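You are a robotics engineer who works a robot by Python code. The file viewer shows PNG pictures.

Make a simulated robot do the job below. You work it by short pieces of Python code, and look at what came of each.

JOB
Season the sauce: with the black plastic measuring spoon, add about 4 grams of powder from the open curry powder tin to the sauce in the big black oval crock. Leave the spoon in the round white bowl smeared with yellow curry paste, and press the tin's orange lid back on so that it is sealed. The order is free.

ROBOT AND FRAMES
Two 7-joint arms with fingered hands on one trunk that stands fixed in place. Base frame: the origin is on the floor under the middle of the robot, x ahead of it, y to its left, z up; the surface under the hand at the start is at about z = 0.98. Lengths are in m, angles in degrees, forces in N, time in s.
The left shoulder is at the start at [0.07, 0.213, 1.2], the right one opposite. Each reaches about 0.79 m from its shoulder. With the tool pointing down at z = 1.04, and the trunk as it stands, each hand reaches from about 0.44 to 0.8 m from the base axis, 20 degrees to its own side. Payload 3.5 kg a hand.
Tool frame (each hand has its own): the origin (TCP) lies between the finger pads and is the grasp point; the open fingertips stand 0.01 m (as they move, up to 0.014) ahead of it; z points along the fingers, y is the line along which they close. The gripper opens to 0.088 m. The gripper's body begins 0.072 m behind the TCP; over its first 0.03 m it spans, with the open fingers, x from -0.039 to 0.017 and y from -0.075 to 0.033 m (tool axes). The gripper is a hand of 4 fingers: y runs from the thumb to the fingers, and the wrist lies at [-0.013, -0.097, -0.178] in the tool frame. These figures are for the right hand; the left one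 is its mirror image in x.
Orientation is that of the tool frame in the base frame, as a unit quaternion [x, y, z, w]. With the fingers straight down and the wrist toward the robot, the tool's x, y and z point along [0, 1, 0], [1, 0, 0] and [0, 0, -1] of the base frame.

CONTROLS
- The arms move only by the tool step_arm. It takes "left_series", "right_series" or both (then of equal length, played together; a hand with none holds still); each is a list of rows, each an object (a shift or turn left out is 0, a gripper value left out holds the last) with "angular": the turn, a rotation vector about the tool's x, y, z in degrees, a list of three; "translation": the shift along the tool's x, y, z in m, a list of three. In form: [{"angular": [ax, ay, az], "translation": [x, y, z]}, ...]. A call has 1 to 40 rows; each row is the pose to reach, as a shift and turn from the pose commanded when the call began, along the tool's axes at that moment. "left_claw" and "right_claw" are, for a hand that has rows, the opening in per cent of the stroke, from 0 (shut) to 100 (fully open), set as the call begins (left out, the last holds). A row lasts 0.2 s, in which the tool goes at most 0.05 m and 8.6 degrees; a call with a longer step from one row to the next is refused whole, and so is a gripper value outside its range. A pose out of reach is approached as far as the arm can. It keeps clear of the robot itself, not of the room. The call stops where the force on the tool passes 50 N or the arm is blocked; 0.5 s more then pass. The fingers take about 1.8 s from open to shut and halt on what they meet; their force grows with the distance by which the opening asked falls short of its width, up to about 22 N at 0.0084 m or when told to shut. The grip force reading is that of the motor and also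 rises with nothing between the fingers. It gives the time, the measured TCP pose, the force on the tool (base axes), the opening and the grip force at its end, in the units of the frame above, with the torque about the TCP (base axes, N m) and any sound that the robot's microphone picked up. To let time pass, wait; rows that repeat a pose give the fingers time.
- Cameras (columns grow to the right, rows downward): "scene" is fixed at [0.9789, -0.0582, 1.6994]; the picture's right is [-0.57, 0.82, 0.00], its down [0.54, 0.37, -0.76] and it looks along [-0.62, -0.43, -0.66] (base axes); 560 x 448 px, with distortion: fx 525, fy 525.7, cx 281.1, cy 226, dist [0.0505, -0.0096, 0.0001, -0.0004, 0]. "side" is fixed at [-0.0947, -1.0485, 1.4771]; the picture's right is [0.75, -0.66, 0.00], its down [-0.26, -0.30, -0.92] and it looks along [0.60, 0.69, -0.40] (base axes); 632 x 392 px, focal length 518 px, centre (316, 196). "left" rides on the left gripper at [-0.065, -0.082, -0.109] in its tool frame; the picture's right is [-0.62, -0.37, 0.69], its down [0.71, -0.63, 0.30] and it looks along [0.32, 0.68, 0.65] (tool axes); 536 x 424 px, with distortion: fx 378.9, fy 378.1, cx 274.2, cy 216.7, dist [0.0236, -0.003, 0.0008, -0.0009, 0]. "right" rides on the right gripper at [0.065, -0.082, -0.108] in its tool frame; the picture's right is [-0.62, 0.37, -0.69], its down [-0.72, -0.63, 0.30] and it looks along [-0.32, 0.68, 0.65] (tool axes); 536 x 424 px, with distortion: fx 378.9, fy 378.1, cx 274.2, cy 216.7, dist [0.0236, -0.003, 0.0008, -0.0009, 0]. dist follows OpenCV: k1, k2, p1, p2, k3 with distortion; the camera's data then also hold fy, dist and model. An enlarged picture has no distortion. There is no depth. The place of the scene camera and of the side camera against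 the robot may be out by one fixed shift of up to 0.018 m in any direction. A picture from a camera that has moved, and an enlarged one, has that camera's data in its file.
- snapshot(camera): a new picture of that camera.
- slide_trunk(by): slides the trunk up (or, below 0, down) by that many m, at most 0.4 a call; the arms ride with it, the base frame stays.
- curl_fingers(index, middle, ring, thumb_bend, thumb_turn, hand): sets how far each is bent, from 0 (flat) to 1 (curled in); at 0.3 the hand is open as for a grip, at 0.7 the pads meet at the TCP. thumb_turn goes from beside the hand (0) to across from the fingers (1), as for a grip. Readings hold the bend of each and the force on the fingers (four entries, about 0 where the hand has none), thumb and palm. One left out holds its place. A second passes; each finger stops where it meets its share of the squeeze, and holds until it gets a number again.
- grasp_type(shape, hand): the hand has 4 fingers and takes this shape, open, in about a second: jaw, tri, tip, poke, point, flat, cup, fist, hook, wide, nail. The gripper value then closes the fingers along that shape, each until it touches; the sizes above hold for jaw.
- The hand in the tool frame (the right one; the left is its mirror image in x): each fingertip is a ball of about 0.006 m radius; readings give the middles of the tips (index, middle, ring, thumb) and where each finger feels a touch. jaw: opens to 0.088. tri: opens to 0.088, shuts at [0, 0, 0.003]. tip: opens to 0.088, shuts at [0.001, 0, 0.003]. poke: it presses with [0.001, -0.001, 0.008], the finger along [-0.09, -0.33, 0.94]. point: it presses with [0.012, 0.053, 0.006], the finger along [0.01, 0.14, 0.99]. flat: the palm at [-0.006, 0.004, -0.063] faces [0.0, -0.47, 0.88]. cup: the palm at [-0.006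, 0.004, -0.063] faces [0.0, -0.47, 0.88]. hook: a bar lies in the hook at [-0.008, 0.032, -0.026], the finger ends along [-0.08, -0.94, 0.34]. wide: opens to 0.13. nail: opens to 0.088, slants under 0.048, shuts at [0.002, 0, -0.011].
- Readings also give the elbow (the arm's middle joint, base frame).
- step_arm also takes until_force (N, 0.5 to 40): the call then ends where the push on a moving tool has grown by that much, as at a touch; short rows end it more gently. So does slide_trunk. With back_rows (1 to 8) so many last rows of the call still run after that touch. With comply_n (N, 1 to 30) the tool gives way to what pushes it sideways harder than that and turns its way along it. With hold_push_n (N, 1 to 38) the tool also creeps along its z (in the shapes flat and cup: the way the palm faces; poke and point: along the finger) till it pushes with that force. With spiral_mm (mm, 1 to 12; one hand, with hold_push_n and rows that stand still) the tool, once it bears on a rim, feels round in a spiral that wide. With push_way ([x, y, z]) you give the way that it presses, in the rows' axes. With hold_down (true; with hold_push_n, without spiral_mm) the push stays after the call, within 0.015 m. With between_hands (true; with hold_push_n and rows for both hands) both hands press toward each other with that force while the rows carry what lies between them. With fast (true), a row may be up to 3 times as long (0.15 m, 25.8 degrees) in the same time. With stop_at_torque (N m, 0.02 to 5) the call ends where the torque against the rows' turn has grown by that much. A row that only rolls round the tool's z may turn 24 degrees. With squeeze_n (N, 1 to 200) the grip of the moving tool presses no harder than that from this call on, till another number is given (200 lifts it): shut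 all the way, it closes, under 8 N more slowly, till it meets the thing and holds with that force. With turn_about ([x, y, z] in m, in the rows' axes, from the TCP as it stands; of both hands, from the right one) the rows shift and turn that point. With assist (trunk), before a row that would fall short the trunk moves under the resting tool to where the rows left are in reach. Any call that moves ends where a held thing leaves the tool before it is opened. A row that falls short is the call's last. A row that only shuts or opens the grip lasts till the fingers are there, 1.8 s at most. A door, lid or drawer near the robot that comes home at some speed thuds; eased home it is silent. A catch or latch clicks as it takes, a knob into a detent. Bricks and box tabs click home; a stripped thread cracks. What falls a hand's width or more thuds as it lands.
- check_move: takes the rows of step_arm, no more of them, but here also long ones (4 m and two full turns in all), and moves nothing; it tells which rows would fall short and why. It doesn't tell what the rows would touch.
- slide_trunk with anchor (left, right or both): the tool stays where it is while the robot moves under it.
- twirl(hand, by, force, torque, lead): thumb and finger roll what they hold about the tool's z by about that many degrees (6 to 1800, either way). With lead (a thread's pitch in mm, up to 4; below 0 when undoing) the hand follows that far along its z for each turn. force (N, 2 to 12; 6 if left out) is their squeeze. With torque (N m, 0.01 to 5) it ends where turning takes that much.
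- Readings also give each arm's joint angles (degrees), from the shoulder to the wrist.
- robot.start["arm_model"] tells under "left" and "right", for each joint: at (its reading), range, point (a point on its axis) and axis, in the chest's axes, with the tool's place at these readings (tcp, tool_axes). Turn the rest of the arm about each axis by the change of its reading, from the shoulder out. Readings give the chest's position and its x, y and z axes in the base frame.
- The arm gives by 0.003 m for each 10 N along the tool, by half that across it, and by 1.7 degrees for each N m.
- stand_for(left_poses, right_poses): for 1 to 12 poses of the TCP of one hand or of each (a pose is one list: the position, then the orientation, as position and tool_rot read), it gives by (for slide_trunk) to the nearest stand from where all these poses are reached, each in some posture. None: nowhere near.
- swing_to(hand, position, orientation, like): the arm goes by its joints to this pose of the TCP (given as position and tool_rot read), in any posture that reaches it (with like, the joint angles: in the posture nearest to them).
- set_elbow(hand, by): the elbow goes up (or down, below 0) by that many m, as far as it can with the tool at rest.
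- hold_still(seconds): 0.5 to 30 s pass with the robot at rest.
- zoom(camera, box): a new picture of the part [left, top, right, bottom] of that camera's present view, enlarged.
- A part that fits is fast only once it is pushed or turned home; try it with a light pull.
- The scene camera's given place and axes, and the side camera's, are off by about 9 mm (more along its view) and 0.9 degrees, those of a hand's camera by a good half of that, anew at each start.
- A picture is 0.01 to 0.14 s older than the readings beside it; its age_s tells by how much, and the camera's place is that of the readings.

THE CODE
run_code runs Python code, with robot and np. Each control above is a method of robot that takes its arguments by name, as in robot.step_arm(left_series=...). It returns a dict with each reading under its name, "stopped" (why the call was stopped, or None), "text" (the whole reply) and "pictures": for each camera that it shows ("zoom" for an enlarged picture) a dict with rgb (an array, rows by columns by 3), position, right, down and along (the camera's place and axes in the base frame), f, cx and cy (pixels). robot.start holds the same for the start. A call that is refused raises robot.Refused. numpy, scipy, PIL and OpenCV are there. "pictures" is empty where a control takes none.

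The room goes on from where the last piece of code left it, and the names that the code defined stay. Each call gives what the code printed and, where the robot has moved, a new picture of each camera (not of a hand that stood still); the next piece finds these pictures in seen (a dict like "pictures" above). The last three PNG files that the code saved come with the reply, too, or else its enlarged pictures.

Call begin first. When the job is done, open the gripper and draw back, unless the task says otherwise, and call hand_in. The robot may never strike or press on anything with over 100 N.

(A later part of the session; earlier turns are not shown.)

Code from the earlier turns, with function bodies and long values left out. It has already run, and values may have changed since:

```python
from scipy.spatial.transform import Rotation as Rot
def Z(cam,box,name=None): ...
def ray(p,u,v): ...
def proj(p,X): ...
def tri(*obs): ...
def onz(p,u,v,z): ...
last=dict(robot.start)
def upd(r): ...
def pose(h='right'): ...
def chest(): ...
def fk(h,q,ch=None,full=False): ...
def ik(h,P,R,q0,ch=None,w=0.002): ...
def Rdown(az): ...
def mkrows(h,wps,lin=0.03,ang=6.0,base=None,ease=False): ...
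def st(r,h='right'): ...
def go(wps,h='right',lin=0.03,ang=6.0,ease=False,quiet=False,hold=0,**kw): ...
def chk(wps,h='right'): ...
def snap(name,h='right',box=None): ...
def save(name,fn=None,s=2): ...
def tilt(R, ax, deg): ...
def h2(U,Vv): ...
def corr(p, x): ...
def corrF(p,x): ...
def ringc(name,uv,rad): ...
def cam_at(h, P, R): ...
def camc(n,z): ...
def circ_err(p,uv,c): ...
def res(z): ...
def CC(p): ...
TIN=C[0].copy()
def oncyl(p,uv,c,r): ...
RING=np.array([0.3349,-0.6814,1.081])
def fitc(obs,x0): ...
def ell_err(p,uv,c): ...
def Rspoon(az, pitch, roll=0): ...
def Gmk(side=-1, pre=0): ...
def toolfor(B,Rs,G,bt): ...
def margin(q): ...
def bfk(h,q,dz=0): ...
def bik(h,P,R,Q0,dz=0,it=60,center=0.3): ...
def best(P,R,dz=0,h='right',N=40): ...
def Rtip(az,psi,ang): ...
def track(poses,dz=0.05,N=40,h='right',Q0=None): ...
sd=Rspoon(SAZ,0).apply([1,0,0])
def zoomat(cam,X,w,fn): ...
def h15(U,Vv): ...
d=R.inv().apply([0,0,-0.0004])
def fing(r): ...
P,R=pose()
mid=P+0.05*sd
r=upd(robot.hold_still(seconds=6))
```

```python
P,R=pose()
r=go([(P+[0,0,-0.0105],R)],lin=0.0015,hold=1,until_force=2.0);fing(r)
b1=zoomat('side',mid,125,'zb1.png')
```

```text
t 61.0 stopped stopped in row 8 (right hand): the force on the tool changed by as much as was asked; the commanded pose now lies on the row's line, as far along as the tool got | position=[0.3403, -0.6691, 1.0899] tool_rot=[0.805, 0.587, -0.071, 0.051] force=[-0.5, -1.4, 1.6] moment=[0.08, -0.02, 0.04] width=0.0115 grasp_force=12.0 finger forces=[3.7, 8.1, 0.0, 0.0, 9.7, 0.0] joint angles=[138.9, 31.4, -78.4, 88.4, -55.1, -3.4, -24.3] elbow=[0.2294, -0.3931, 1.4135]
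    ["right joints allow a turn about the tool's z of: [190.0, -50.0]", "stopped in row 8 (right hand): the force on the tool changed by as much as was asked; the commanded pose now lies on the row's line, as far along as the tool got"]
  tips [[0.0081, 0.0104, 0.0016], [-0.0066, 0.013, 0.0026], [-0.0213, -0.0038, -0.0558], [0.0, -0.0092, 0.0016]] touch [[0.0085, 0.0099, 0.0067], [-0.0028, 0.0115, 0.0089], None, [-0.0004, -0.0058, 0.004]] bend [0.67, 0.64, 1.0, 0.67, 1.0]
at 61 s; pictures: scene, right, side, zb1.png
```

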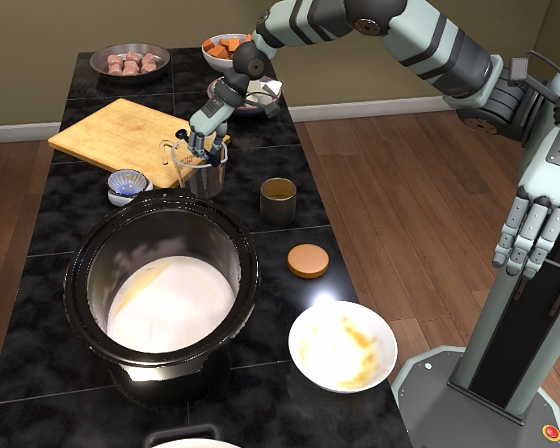

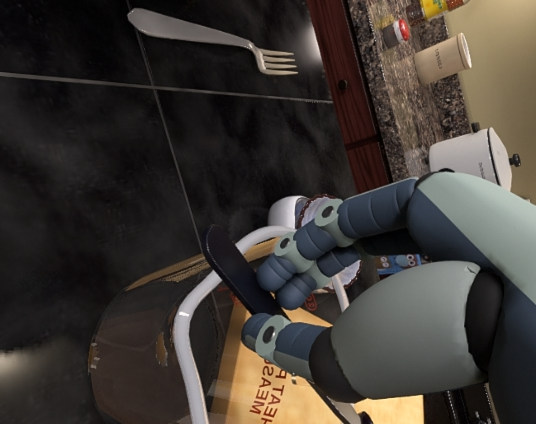

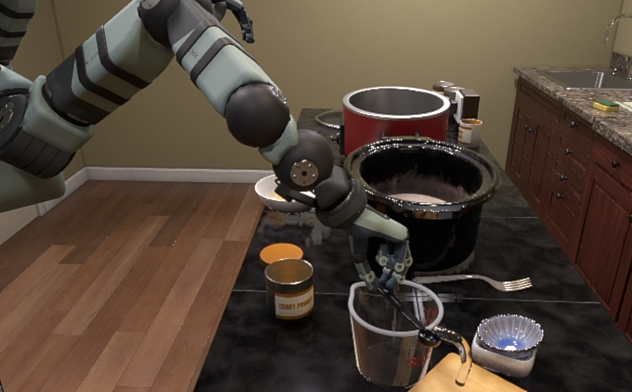

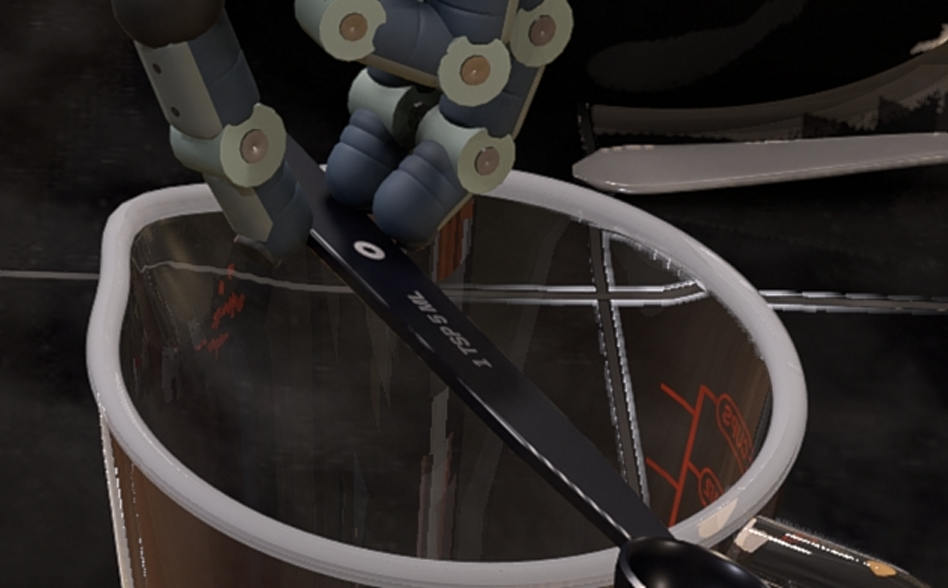

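```python
Z0={'translation':[0,0,0]}
r=upd(robot.step_arm(right_series=[Z0]*4,right_claw=23));st(r);fing(r)
r=upd(robot.step_arm(right_series=[Z0]*4,right_claw=36));st(r);fing(r)
P,R=pose()
r=go([(P+[0,0,0.06],R)],lin=0.015,hold=1)
a=zoomat('scene',RING+0.03*sd,80,'za.png');b=zoomat('side',RING+0.03*sd,125,'zb.png')
```

```text
t 62.8 stopped None | position=[0.3407, -0.6694, 1.0894] tool_rot=[0.805, 0.587, -0.071, 0.051] force=[0.1, -0.3, -0.7] mean force=[-0.22, -0.1, 0.48] moment=[0.02, 0.02, -0.04] width=0.0189 grasp_force=0.0 finger forces=[0.0, 0.0, 0.0, 0.1, 0.0, 0.1] joint angles=[138.9, 31.4, -78.4, 88.4, -55.0, -3.3, -24.3] elbow=[0.2294, -0.3931, 1.4135]
    ["right joints allow a turn about the tool's z of: [190.0, -50.0]"]
  tips [[0.0071, 0.0157, 0.0044], [-0.0087, 0.0177, 0.0033], [-0.0214, -0.0064, -0.0475], [-0.0006, -0.0161, 0.003]] touch None bend [0.61, 0.6, 0.95, 0.61, 1.0]
t 64.2 stopped None | position=[0.3406, -0.6694, 1.0894] tool_rot=[0.805, 0.587, -0.071, 0.051] force=[-0.8, -0.3, -0.4] mean force=[-0.09, -0.14, 0.08] moment=[0.0, -0.02, 0.0] width=0.029 grasp_force=0.1 finger forces=[0.1, 0.0, 0.1, 0.0, 0.0, 0.1] joint angles=[138.9, 31.4, -78.4, 88.4, -55.0, -3.3, -24.3] elbow=[0.2294, -0.3931, 1.4135]
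    ["right joints allow a turn about the tool's z of: [190.0, -50.0]"]
  tips [[0.0071, 0.0213, 0.0041], [-0.0066, 0.0203, 0.0027], [-0.021, -0.0064, -0.0455], [-0.0019, -0.0214, 0.003]] touch None bend [0.56, 0.56, 0.95, 0.58, 1.0]
t 65.6 stopped None | position=[0.3386, -0.6671, 1.1479] tool_rot=[0.805, 0.587, -0.071, 0.051] force=[0.2, -0.7, 0.4] moment=[-0.01, 0.02, -0.04] width=0.029 grasp_force=0.1 finger forces=[0.0, 0.0, 0.1, 0.1, 0.0, 0.0] joint angles=[144.7, 27.6, -83.0, 85.7, -57.5, -10.9, -20.6] elbow=[0.2175, -0.3772, 1.4417]
    ["right joints allow a turn about the tool's z of: [180.0, -40.0]"]
at 66 s; pictures: scene, right, side, za.png, zb.png
```

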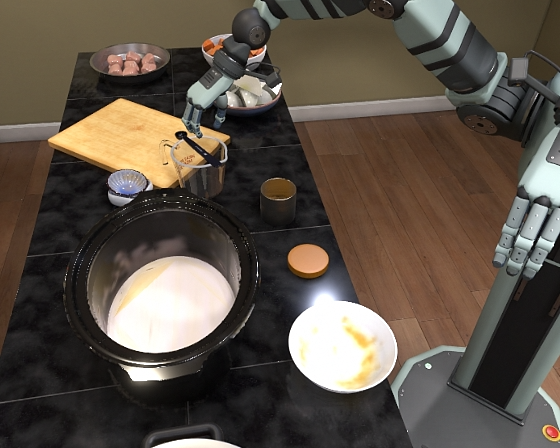

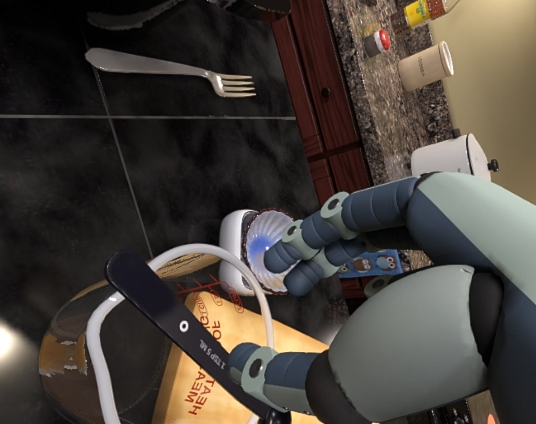

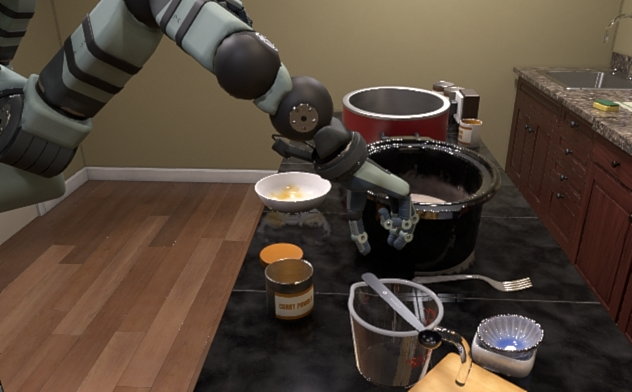

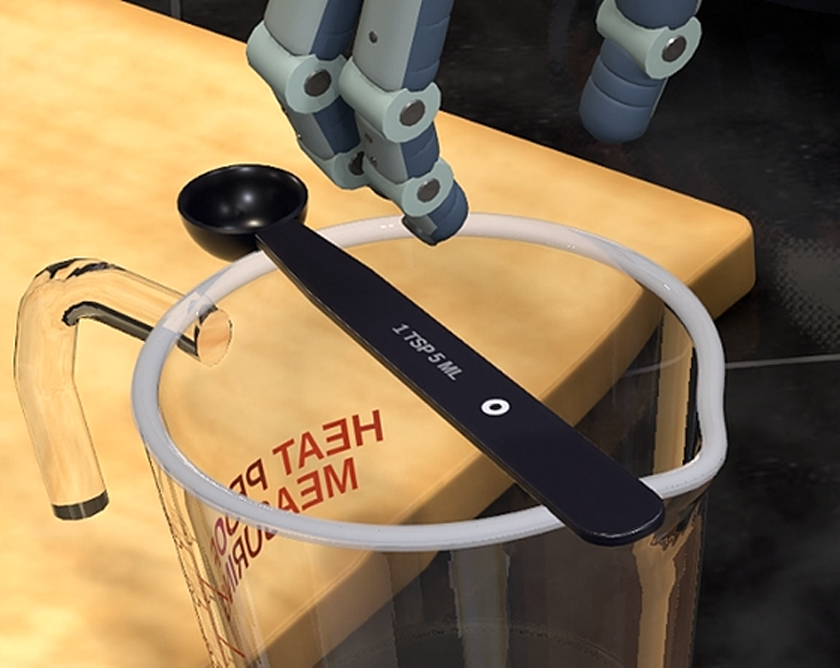

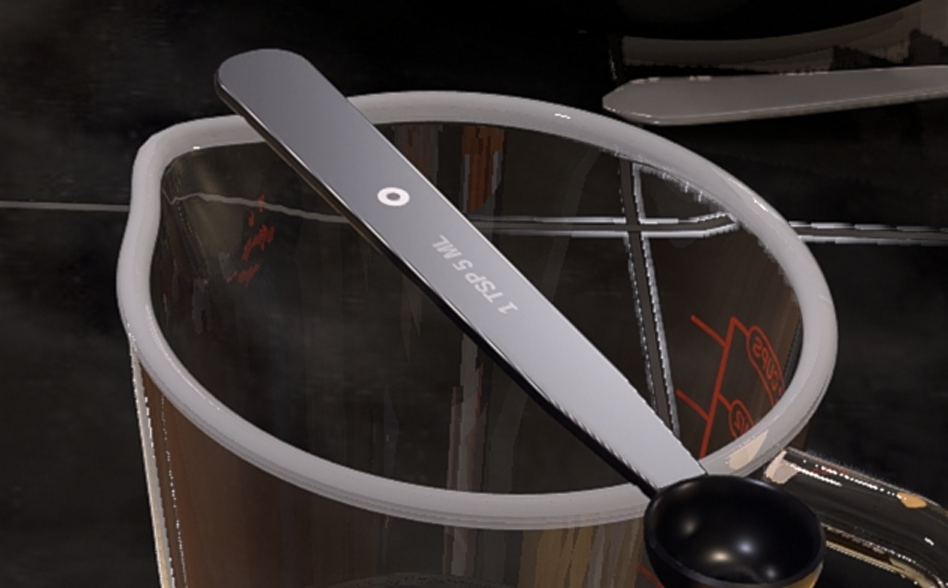

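```python
RING,e=tri((CC(a),*h15(495,407)),(CC(b),*h15(393,197)));print(RING,e)
SB,e=tri((CC(a),*h15(243,197)),(CC(b),*h15(736,520)));print(SB,e,np.linalg.norm(SB-RING))
SAZ=np.degrees(np.arctan2(*(SB-RING)[[1,0]]));print(SAZ)
sd=Rspoon(SAZ,0).apply([1,0,0])
G=Gmk(-1,6);Rg=Rspoon(SAZ,0)*G.inv()
gp=RING-0.011*sd;gp[2]=1.0797
Pg=gp-Rg.apply([0,0.0005,0.0025])+[0,0,-0.0005]
print(Pg)
def settle(Pt,Rt,tol=0.0007,n=4,gain=0.7,h='right',**kw):
    for i in range(n):
        P,R=pose(h);e=np.array(Pt)-P;er=np.degrees((Rt*R.inv()).magnitude())
        if np.linalg.norm(e)<tol and er<0.4: break
        go([(P+gain*e,Rt)],h=h,lin=0.002,hold=1,quiet=True,**kw)
    P,R=pose(h);print('settled err',P-Pt,np.degrees((Rt*R.inv()).magnitude()).round(2))
r=go([(Pg+[0,0,0.012],Rg)],lin=0.015,hold=1)
r=go([(Pg+[0,0,0.001],Rg)],lin=0.003,hold=1,until_force=3)
settle(Pg,Rg)
P,R=pose();T=P+R.apply(np.array(last['right_fingertips']));print(Rspoon(SAZ,0).inv().apply(T-RING))
a=zoomat('scene',RING,80,'za.png');b=zoomat('side',RING,105,'zb.png')
```

```text
[ 0.3371 -0.6812  1.081 ] [0.0, 0.0]
[ 0.3107 -0.7736  1.0817] [0.0002, 0.0002] 0.09609575162396426
-105.93205346698618
[ 0.3397 -0.6703  1.0817]
t 67.0 stopped None | position=[0.3394, -0.671, 1.0955] tool_rot=[0.798, 0.601, -0.043, 0.034] force=[-0.6, 0.1, 0.3] moment=[0.02, 0.0, 0.02] width=0.029 grasp_force=0.1 finger forces=[0.0, 0.0, 0.0, 0.1, 0.0, 0.0] joint angles=[142.0, 35.5, -78.5, 83.0, -57.6, -8.5, -23.3] elbow=[0.21, -0.4064, 1.4105]
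    ["right joints allow a turn about the tool's z of: [180.0, -40.0]"]
t 68.5 stopped None | position=[0.3399, -0.6712, 1.0819] tool_rot=[0.797, 0.601, -0.043, 0.028] force=[-0.5, 0.5, -0.2] moment=[0.0, 0.04, 0.0] width=0.029 grasp_force=0.1 finger forces=[0.0, 0.0, 0.1, 0.1, 0.1, 0.0] joint angles=[140.8, 36.4, -77.2, 82.9, -56.9, -8.0, -23.6] elbow=[0.2136, -0.4092, 1.4059]
    ["right joints allow a turn about the tool's z of: [180.0, -40.0]"]
settled err [-0.0002 -0.0004 -0.0005] 0.16
[[-0.0174  0.0207 -0.0047]
 [-0.0039  0.0197 -0.0019]
 [ 0.0053 -0.0069  0.0476]
 [-0.0086 -0.022  -0.0026]]
at 70 s; pictures: scene, right, side, za.png, zb.png
```

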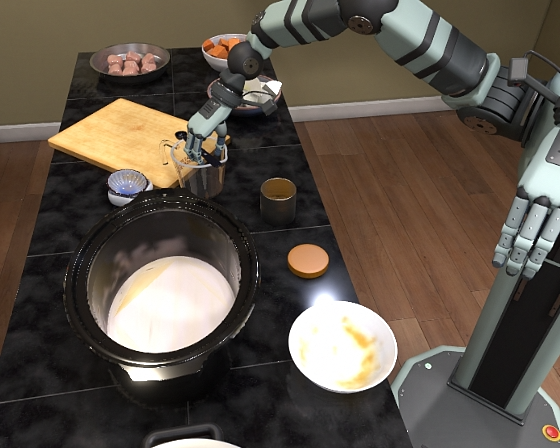

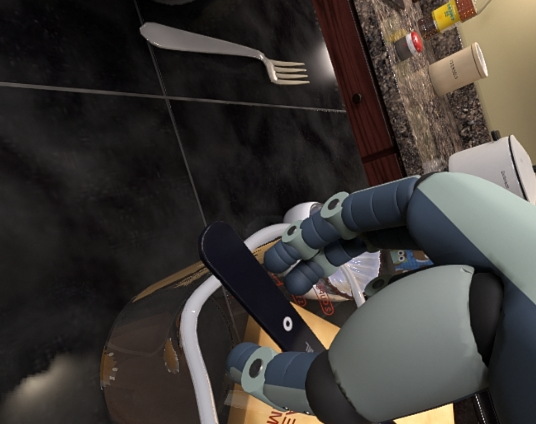

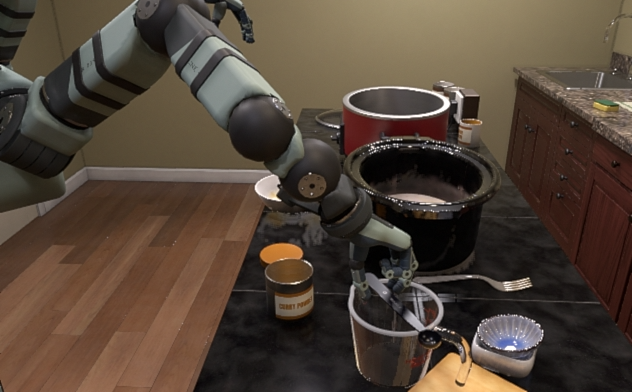

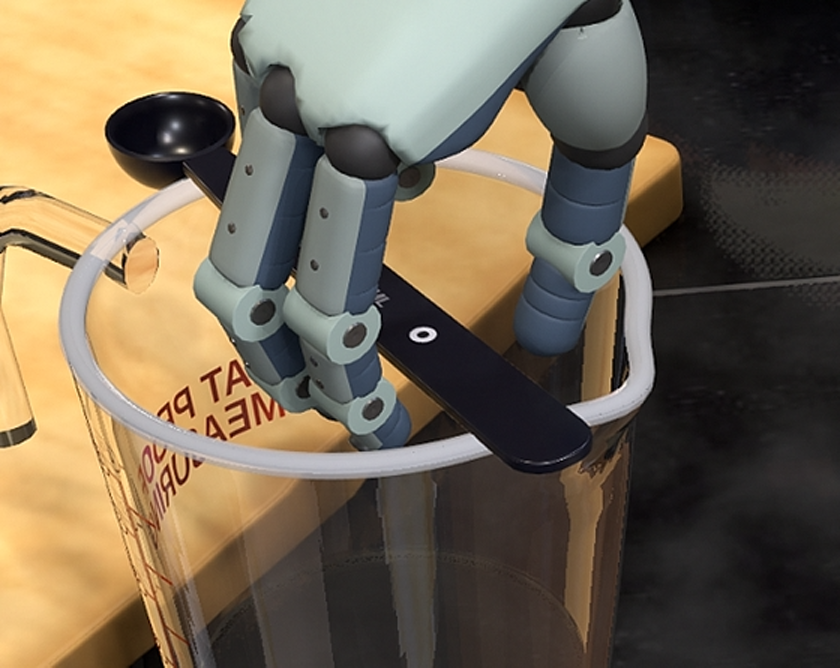

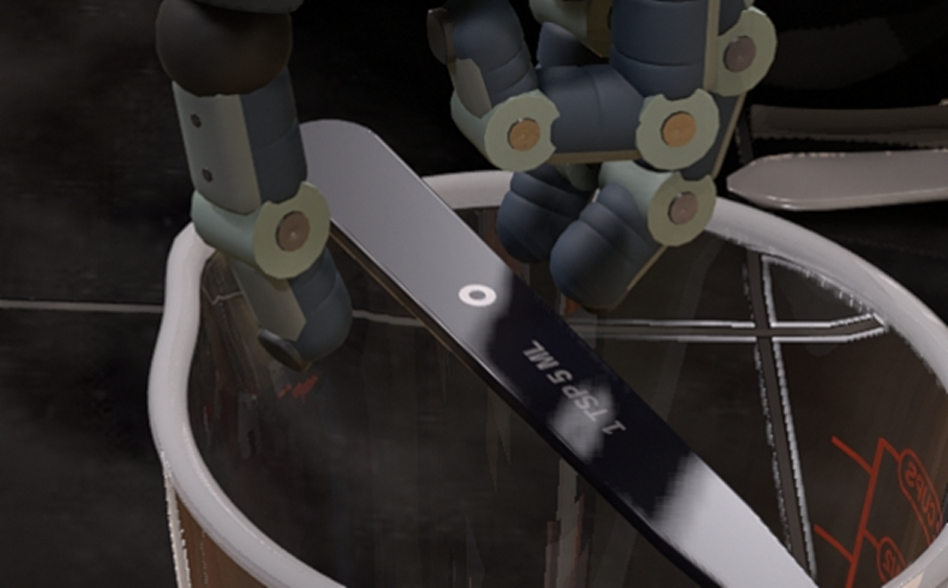

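```python
r=upd(robot.step_arm(right_series=[Z0]*12,right_claw=0,squeeze_n=6));st(r);fing(r)
b=zoomat('side',RING+0.04*sd,125,'zb1.png')
P,R=pose()
r=go([(P+[0,0,0.012],R)],lin=0.003,hold=3);fing(r)
a=zoomat('scene',RING+0.03*sd,80,'za.png');b=zoomat('side',RING+0.04*sd,125,'zb2.png')
```

```text
t 73.9 stopped None | position=[0.3397, -0.6703, 1.081] tool_rot=[0.797, 0.601, -0.043, 0.03] force=[0.6, -0.3, 0.6] mean force=[0.09, -0.14, 0.18] moment=[-0.01, 0.02, 0.06] width=0.0 grasp_force=5.8 finger forces=[0.3, 0.0, 0.0, 0.1, 0.1, 0.0] joint angles=[140.8, 36.1, -77.4, 83.7, -57.0, -7.3, -24.1] elbow=[0.2161, -0.412, 1.408]
    ["right joints allow a turn about the tool's z of: [180.0, -40.0]"]
  tips [[0.0069, 0.0021, 0.0029], [-0.0063, 0.0035, 0.0035], [-0.0213, -0.0037, -0.0544], [0.0004, -0.0045, 0.002]] touch None bend [0.71, 0.71, 1.0, 0.71, 1.0]
t 75.6 stopped None | position=[0.3397, -0.6695, 1.0942] tool_rot=[0.797, 0.601, -0.043, 0.031] force=[0.5, 0.9, 0.4] mean force=[-0.16, 0.23, 0.11] moment=[0.04, 0.01, 0.02] width=0.0 grasp_force=5.8 finger forces=[0.1, 0.1, 0.1, 0.1, 0.0, 0.1] joint angles=[142.0, 35.1, -78.5, 83.6, -57.5, -8.6, -23.4] elbow=[0.212, -0.4028, 1.4126]
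    ["right joints allow a turn about the tool's z of: [180.0, -40.0]"]
  tips [[0.0069, 0.0021, 0.0029], [-0.0063, 0.0035, 0.0035], [-0.021, -0.0037, -0.0552], [0.0001, -0.0036, 0.002]] touch None bend [0.71, 0.71, 1.0, 0.71, 1.0]
at 76 s; pictures: scene, right, side, zb1.png, za.png, zb2.png
```

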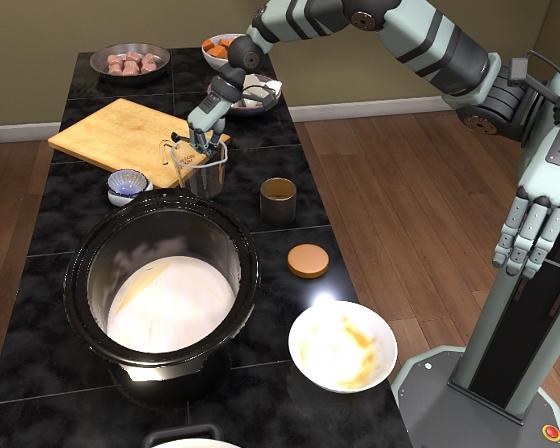

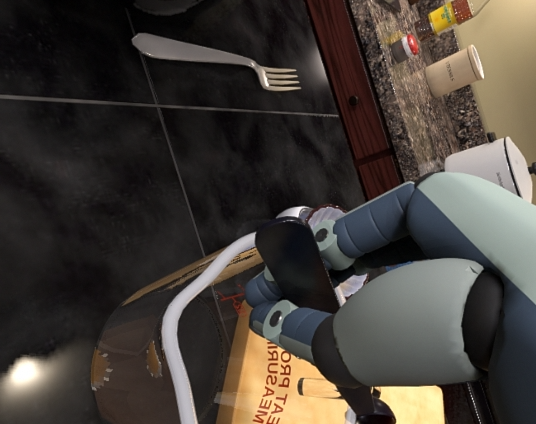

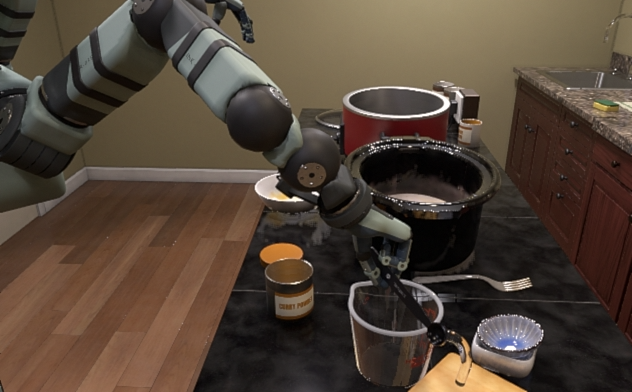

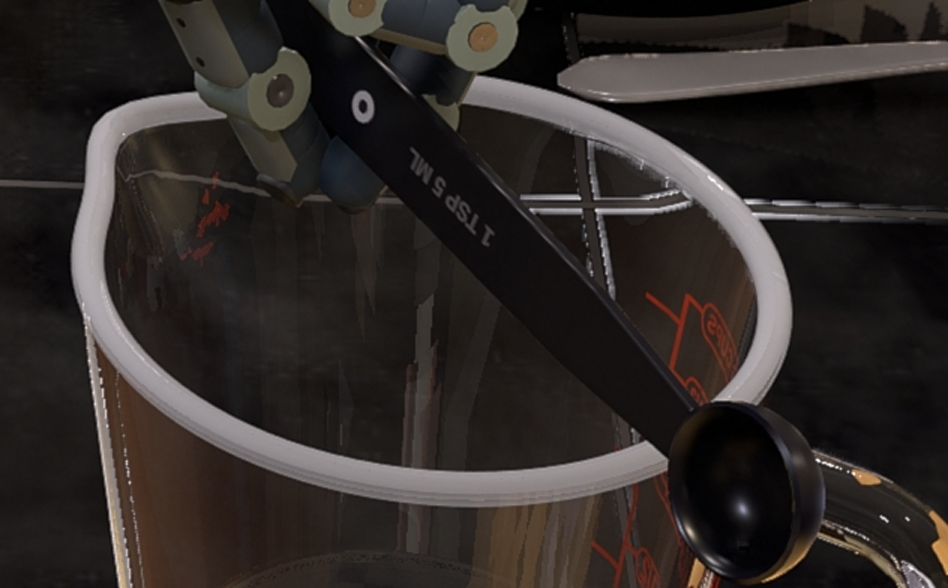

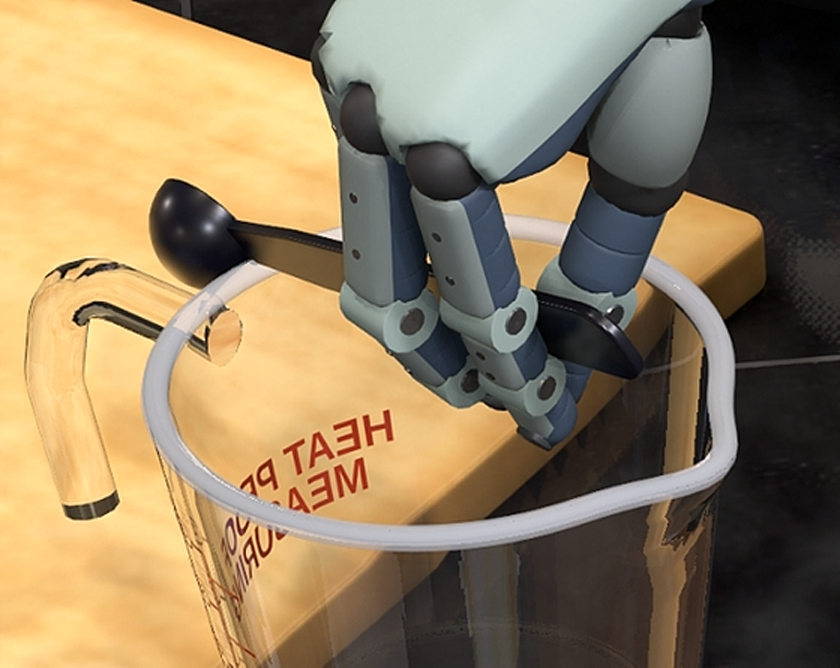

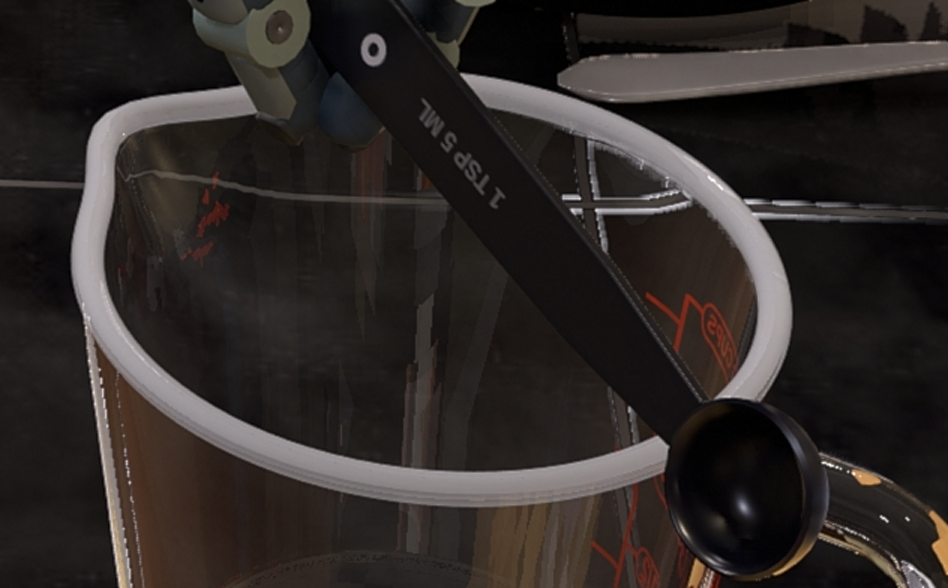

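```python
snap('m')
SBn,e=tri((CC(a),*h15(208,228)),(CC(b),*h15(738,488)));print('bowl',SBn,e,Rspoon(SAZ,0).inv().apply(SBn-SB))
o,d=ray(CC(b),*h15(373,50));ts=np.linspace(.4,.9,5000);Xs=o+ts[:,None]*d;dd=np.linalg.norm(Xs-SBn,axis=1)
for i in np.where(np.diff(np.sign(dd-0.0963)))[0]: print('ring',Xs[i],Rspoon(SAZ,0).inv().apply(Xs[i]-RING),pose()[1].inv().apply(Xs[i]-pose()[0]))
def Gflat(top=-1,pre=0):
    a=np.radians(pre);s=np.array([-np.cos(a),0,np.sin(a)]);n=np.array([0,top,0.])
    return Rot.from_matrix(np.stack([s,np.cross(n,s),n],1))
for top in(-1,1):
  for pre in(5,30):
    Gf=Gflat(top,pre);btf=Gf.apply([0.108,0,0])+[0,0,0.0025];print('top',top,'pre',pre)
    for az in range(-180,180,30):
        out=[]
        for B,th in(([TIN[0],TIN[1],1.12],0),([TIN[0],TIN[1],1.0],45),([TIN[0],TIN[1],1.0],65),([0.58,-0.5,1.2],0),([0.58,-0.5,1.18],60),([0.58,-0.5,1.18],130)):
            bb=best(*toolfor(B,Rspoon(az,th),Gf,btf),dz=0.04,N=14)
            out.append('--' if bb is None else f'{bb[1]:.0f}/{bb[2][5,2]:.2f}/{bb[0][0]:.0f}')
        print('  ',az,out)
```

```text
bowl [ 0.3216 -0.7756  1.0788] [0.0005, 0.0005] [-0.0011  0.011  -0.0028]
ring [ 0.2805 -0.7318  1.1542] [ 0.0641 -0.0405  0.0731] [-0.0821 -0.0399 -0.0515]
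ring [ 0.3371 -0.6851  1.1079] [0.0037 0.0011 0.0269] [-0.0171  0.0018 -0.012 ]
top -1 pre 5
   -180 ['--', '25/1.15/133', '28/1.14/50', '--', '--', '9/1.20/80']
   -150 ['--', '3/1.15/104', '0/1.14/102', '--', '--', '--']
   -120 ['5/1.22/119', '--', '--', '--', '--', '--']
   -90 ['25/1.22/120', '9/1.15/114', '--', '--', '--', '--']
   -60 ['26/1.22/138', '28/1.15/114', '15/1.14/108', '--', '--', '--']
   -30 ['3/1.22/148', '26/1.15/125', '14/1.14/112', '10/1.30/117', '--', '--']
   0 ['--', '9/1.15/129', '18/1.14/123', '26/1.30/143', '18/1.32/109', '--']
   30 ['--', '--', '2/1.14/120', '21/1.30/149', '20/1.32/133', '16/1.20/86']
   60 ['11/1.22/159', '4/1.15/151', '--', '20/1.30/135', '21/1.32/149', '8/1.20/120']
   90 ['17/1.22/78', '15/1.15/51', '12/1.14/37', '34/1.30/133', '27/1.32/100', '23/1.20/147']
   120 ['35/1.22/38', '27/1.15/13', '24/1.14/22', '--', '40/1.32/110', '34/1.20/52']
   150 ['17/1.22/139', '42/1.15/80', '35/1.14/40', '--', '18/1.32/111', '43/1.20/116']
top -1 pre 30
   -180 ['--', '23/1.20/132', '20/1.21/150', '--', '--', '44/1.26/89']
   -150 ['--', '13/1.20/122', '14/1.21/138', '--', '--', '--']
   -120 ['14/1.22/116', '17/1.20/125', '7/1.21/128', '--', '--', '--']
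   -90 ['21/1.22/129', '32/1.20/122', '13/1.21/123', '--', '--', '--']
   -60 ['13/1.22/145', '34/1.20/136', '27/1.21/125', '16/1.30/111', '--', '--']
   -30 ['--', '15/1.20/145', '14/1.21/130', '19/1.30/138', '--', '--']
   0 ['--', '--', '0/1.21/63', '16/1.30/154', '19/1.39/121', '--']
   30 ['5/1.22/163', '--', '--', '6/1.30/97', '24/1.39/146', '--']
   60 ['11/1.22/10', '12/1.20/145', '1/1.21/47', '22/1.30/84', '21/1.39/149', '9/1.26/122']
   90 ['32/1.22/60', '17/1.20/152', '17/1.21/152', '15/1.30/110', '28/1.39/142', '26/1.26/107']
   120 ['12/1.22/143', '32/1.20/60', '21/1.21/102', '--', '31/1.39/135', '20/1.26/150']
   150 ['--', '19/1.20/151', '36/1.21/67', '--', '--', '44/1.26/115']
top 1 pre 5
   -180 ['1/1.02/70', '--', '7/1.06/89', '--', '--', '15/1.33/110']
   -150 ['--', '1/1.01/84', '--', '13/1.10/92', '12/1.23/87', '15/1.33/140']
   -120 ['--', '--', '0/1.06/77', '9/1.10/119', '9/1.23/107', '18/1.33/152']
   -90 ['13/1.02/113', '9/1.01/120', '4/1.06/111', '15/1.10/40', '25/1.23/77', '30/1.33/138']
   -60 ['10/1.02/110', '14/1.01/100', '18/1.06/82', '16/1.10/30', '34/1.23/106', '31/1.33/107']
   -30 ['--', '13/1.01/119', '--', '0/1.10/55', '55/1.23/83', '--']
   0 ['--', '2/1.01/140', '14/1.06/131', '--', '--', '--']
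   30 ['--', '--', '--', '--', '--', '--']
   60 ['--', '--', '--', '--', '--', '--']
   90 ['--', '--', '--', '--', '--', '--']
   120 ['0/1.02/61', '--', '--', '--', '--', '--']
   150 ['--', '2/1.01/73', '13/1.06/67', '--', '--', '--']
top 1 pre 30
   -180 ['--', '10/1.06/71', '11/1.13/102', '--', '--', '9/1.39/118']
   -150 ['--', '5/1.06/100', '13/1.13/118', '--', '17/1.29/94', '19/1.39/151']
   -120 ['--', '1/1.06/95', '--', '0/1.10/107', '13/1.29/129', '18/1.39/152']
   -90 ['--', '--', '--', '0/1.10/125', '27/1.29/67', '31/1.39/139']
   -60 ['8/1.02/103', '--', '7/1.13/51', '11/1.10/25', '28/1.29/133', '26/1.39/129']
   -30 ['4/1.02/121', '16/1.06/81', '18/1.13/57', '7/1.10/163', '50/1.29/108', '--']
   0 ['--', '22/1.06/110', '32/1.13/89', '--', '41/1.29/114', '--']
   30 ['--', '--', '--', '--', '--', '--']
   60 ['--', '--', '--', '--', '--', '--']
   90 ['--', '--', '--', '--', '--', '--']
   120 ['--', '--', '--', '--', '--', '--']
   150 ['--', '--', '9/1.13/85', '--', '--', '6/1.39/115']
at 76 s; pictures: none, as the robot has not moved
```

```python
P,R=pose()
r=go([([P[0],P[1],1.0875],R)],lin=0.002,hold=1);fing(r)
r=upd(robot.step_arm(right_series=[Z0]*5,right_claw=6));st(r);fing(r)
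snap('n');save('n')
a=zoomat('scene',RING+0.03*sd+[0,0,0.005],80,'za.png');b=zoomat('side',RING+0.04*sd+[0,0,0.008],140,'zb.png')
```

```text
t 76.7 stopped None | position=[0.3394, -0.6692, 1.088] tool_rot=[0.797, 0.601, -0.043, 0.03] force=[-0.5, 0.5, 0.1] moment=[-0.01, -0.02, 0.0] width=0.0 grasp_force=6.5 finger forces=[0.0, 0.1, 0.0, 0.0, 0.1, 0.0] joint angles=[141.4, 35.6, -77.8, 83.7, -57.2, -8.0, -23.8] elbow=[0.213, -0.4082, 1.4104]
    ["right joints allow a turn about the tool's z of: [180.0, -40.0]"]
  tips [[0.0069, 0.0021, 0.0029], [-0.0063, 0.0035, 0.0035], [-0.021, -0.0037, -0.0552], [0.0001, -0.0036, 0.002]] touch None bend [0.71, 0.71, 1.0, 0.71, 1.0]
t 78.3 stopped None | position=[0.3395, -0.6692, 1.0882] tool_rot=[0.797, 0.601, -0.043, 0.031] force=[-0.1, 0.0, -0.2] mean force=[0.08, 0.07, -0.03] moment=[0.0, -0.02, 0.03] width=0.0056 grasp_force=0.0 finger forces=[0.0, 0.0, 0.0, 0.1, 0.0, 0.0] joint angles=[141.4, 35.6, -77.8, 83.7, -57.2, -7.9, -23.8] elbow=[0.213, -0.4082, 1.4104]
    ["right joints allow a turn about the tool's z of: [180.0, -40.0]"]
  tips [[0.0075, 0.0088, 0.0033], [-0.0074, 0.0081, 0.0031], [-0.0216, -0.0058, -0.0467], [0.0, -0.01, 0.0025]] touch None bend [0.67, 0.68, 0.95, 0.67, 1.0]
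at 78 s; pictures: scene, right, side, v_n.png, za.png, zb.png
```

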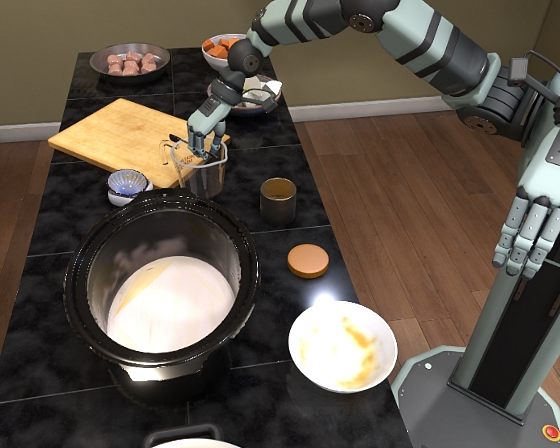

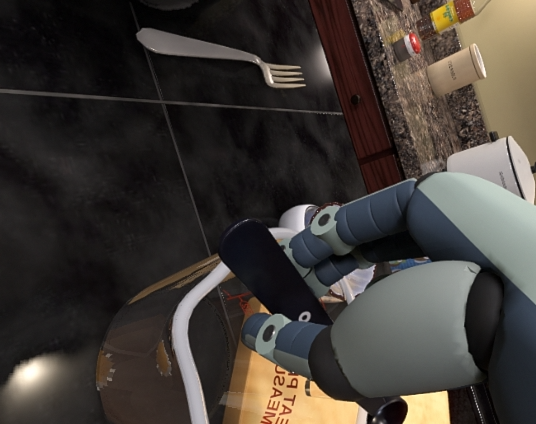

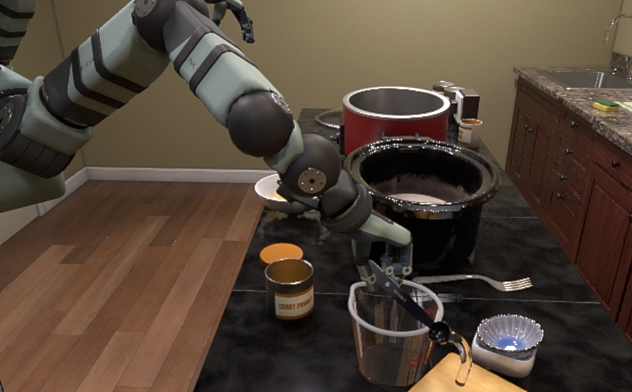

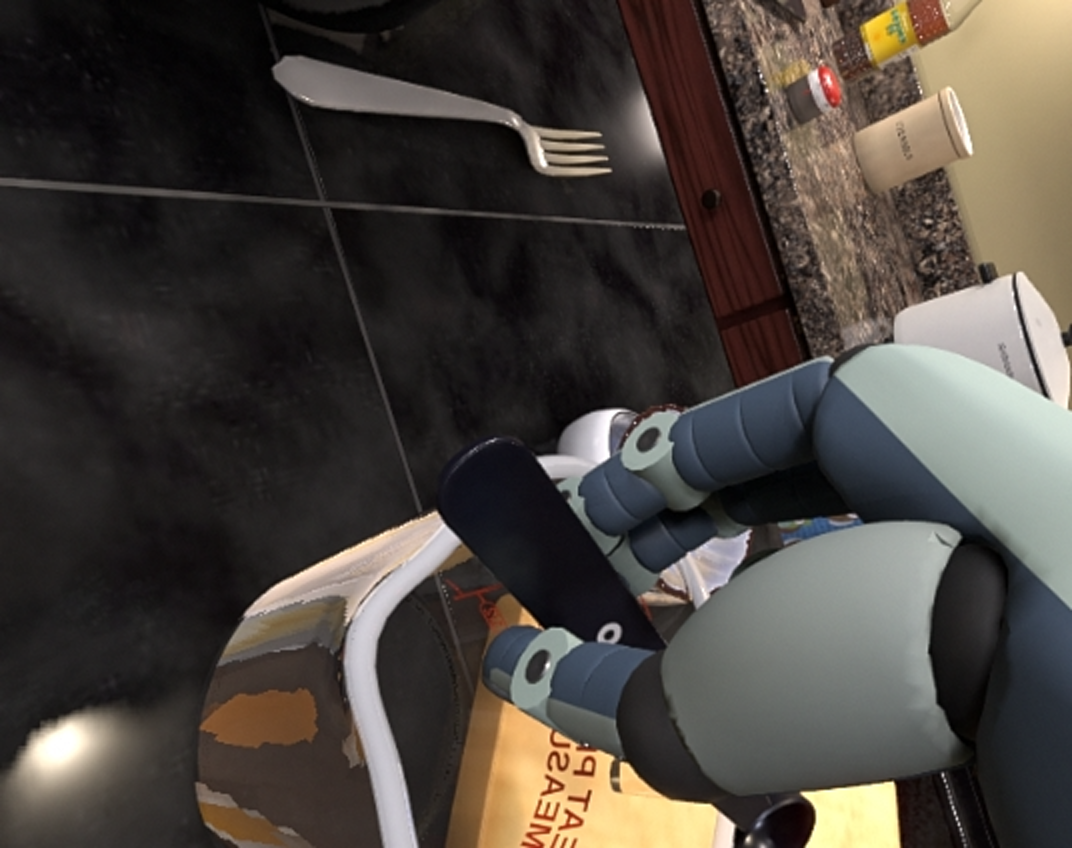

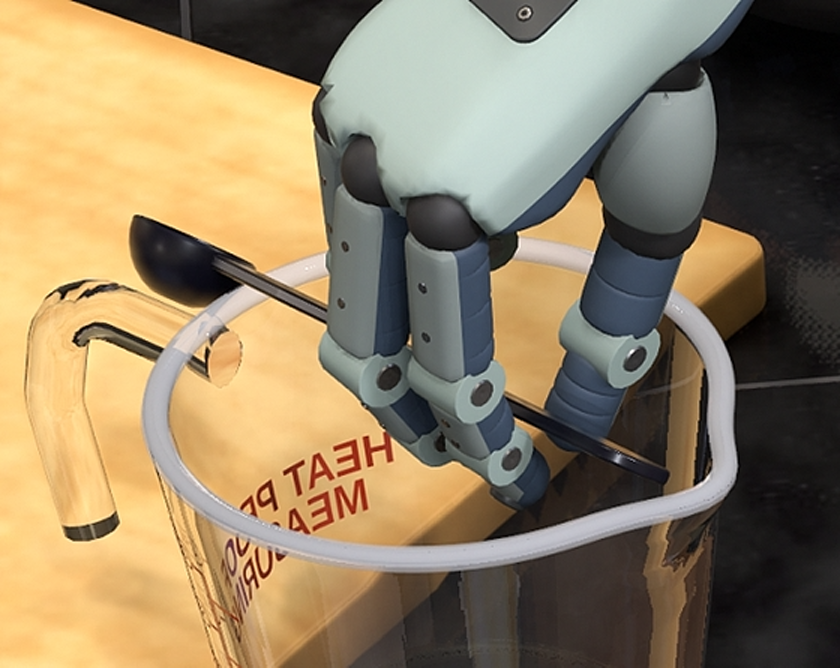

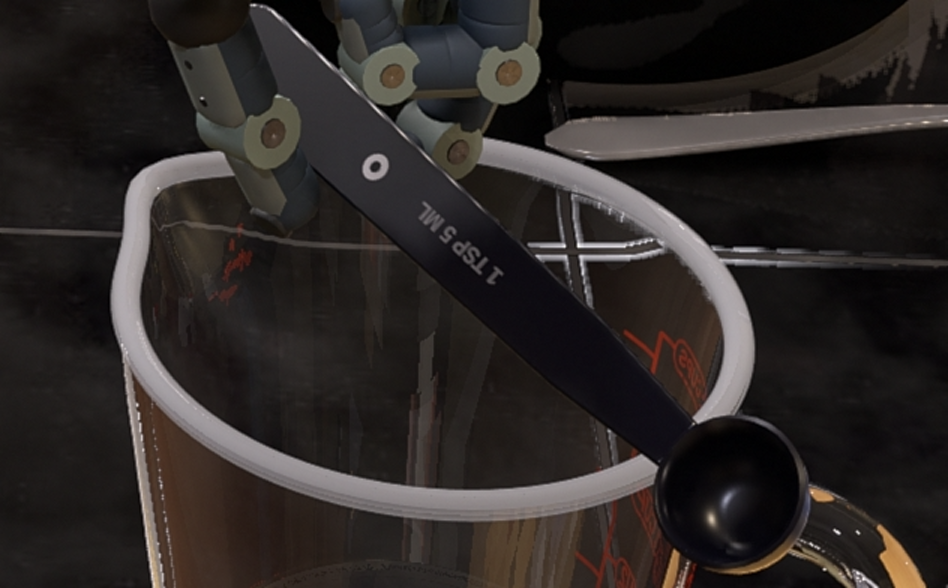

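```python
r=upd(robot.step_arm(right_series=[Z0]*5,right_claw=12));st(r);fing(r)
snap('n');save('n')
a=zoomat('scene',RING+0.03*sd+[0,0,0.005],80,'za.png');b=zoomat('side',RING+0.04*sd+[0,0,0.008],140,'zb.png')
```

```text
t 79.7 stopped None | position=[0.3394, -0.6692, 1.0882] tool_rot=[0.797, 0.601, -0.042, 0.031] force=[-0.6, 1.1, 0.0] mean force=[0.12, 0.01, 0.11] moment=[-0.04, 0.01, -0.01] width=0.0114 grasp_force=0.1 finger forces=[0.1, 0.0, 0.0, 0.1, 0.1, 0.0] joint angles=[141.4, 35.6, -77.8, 83.7, -57.2, -7.9, -23.8] elbow=[0.213, -0.4082, 1.4104]
    ["right joints allow a turn about the tool's z of: [180.0, -40.0]"]
  tips [[0.0076, 0.0117, 0.0029], [-0.0072, 0.0113, 0.0032], [-0.0216, -0.0058, -0.0467], [-0.0003, -0.0127, 0.002]] touch None bend [0.65, 0.65, 0.95, 0.65, 1.0]
at 80 s; pictures: scene, right, side, v_n.png, za.png, zb.png
```

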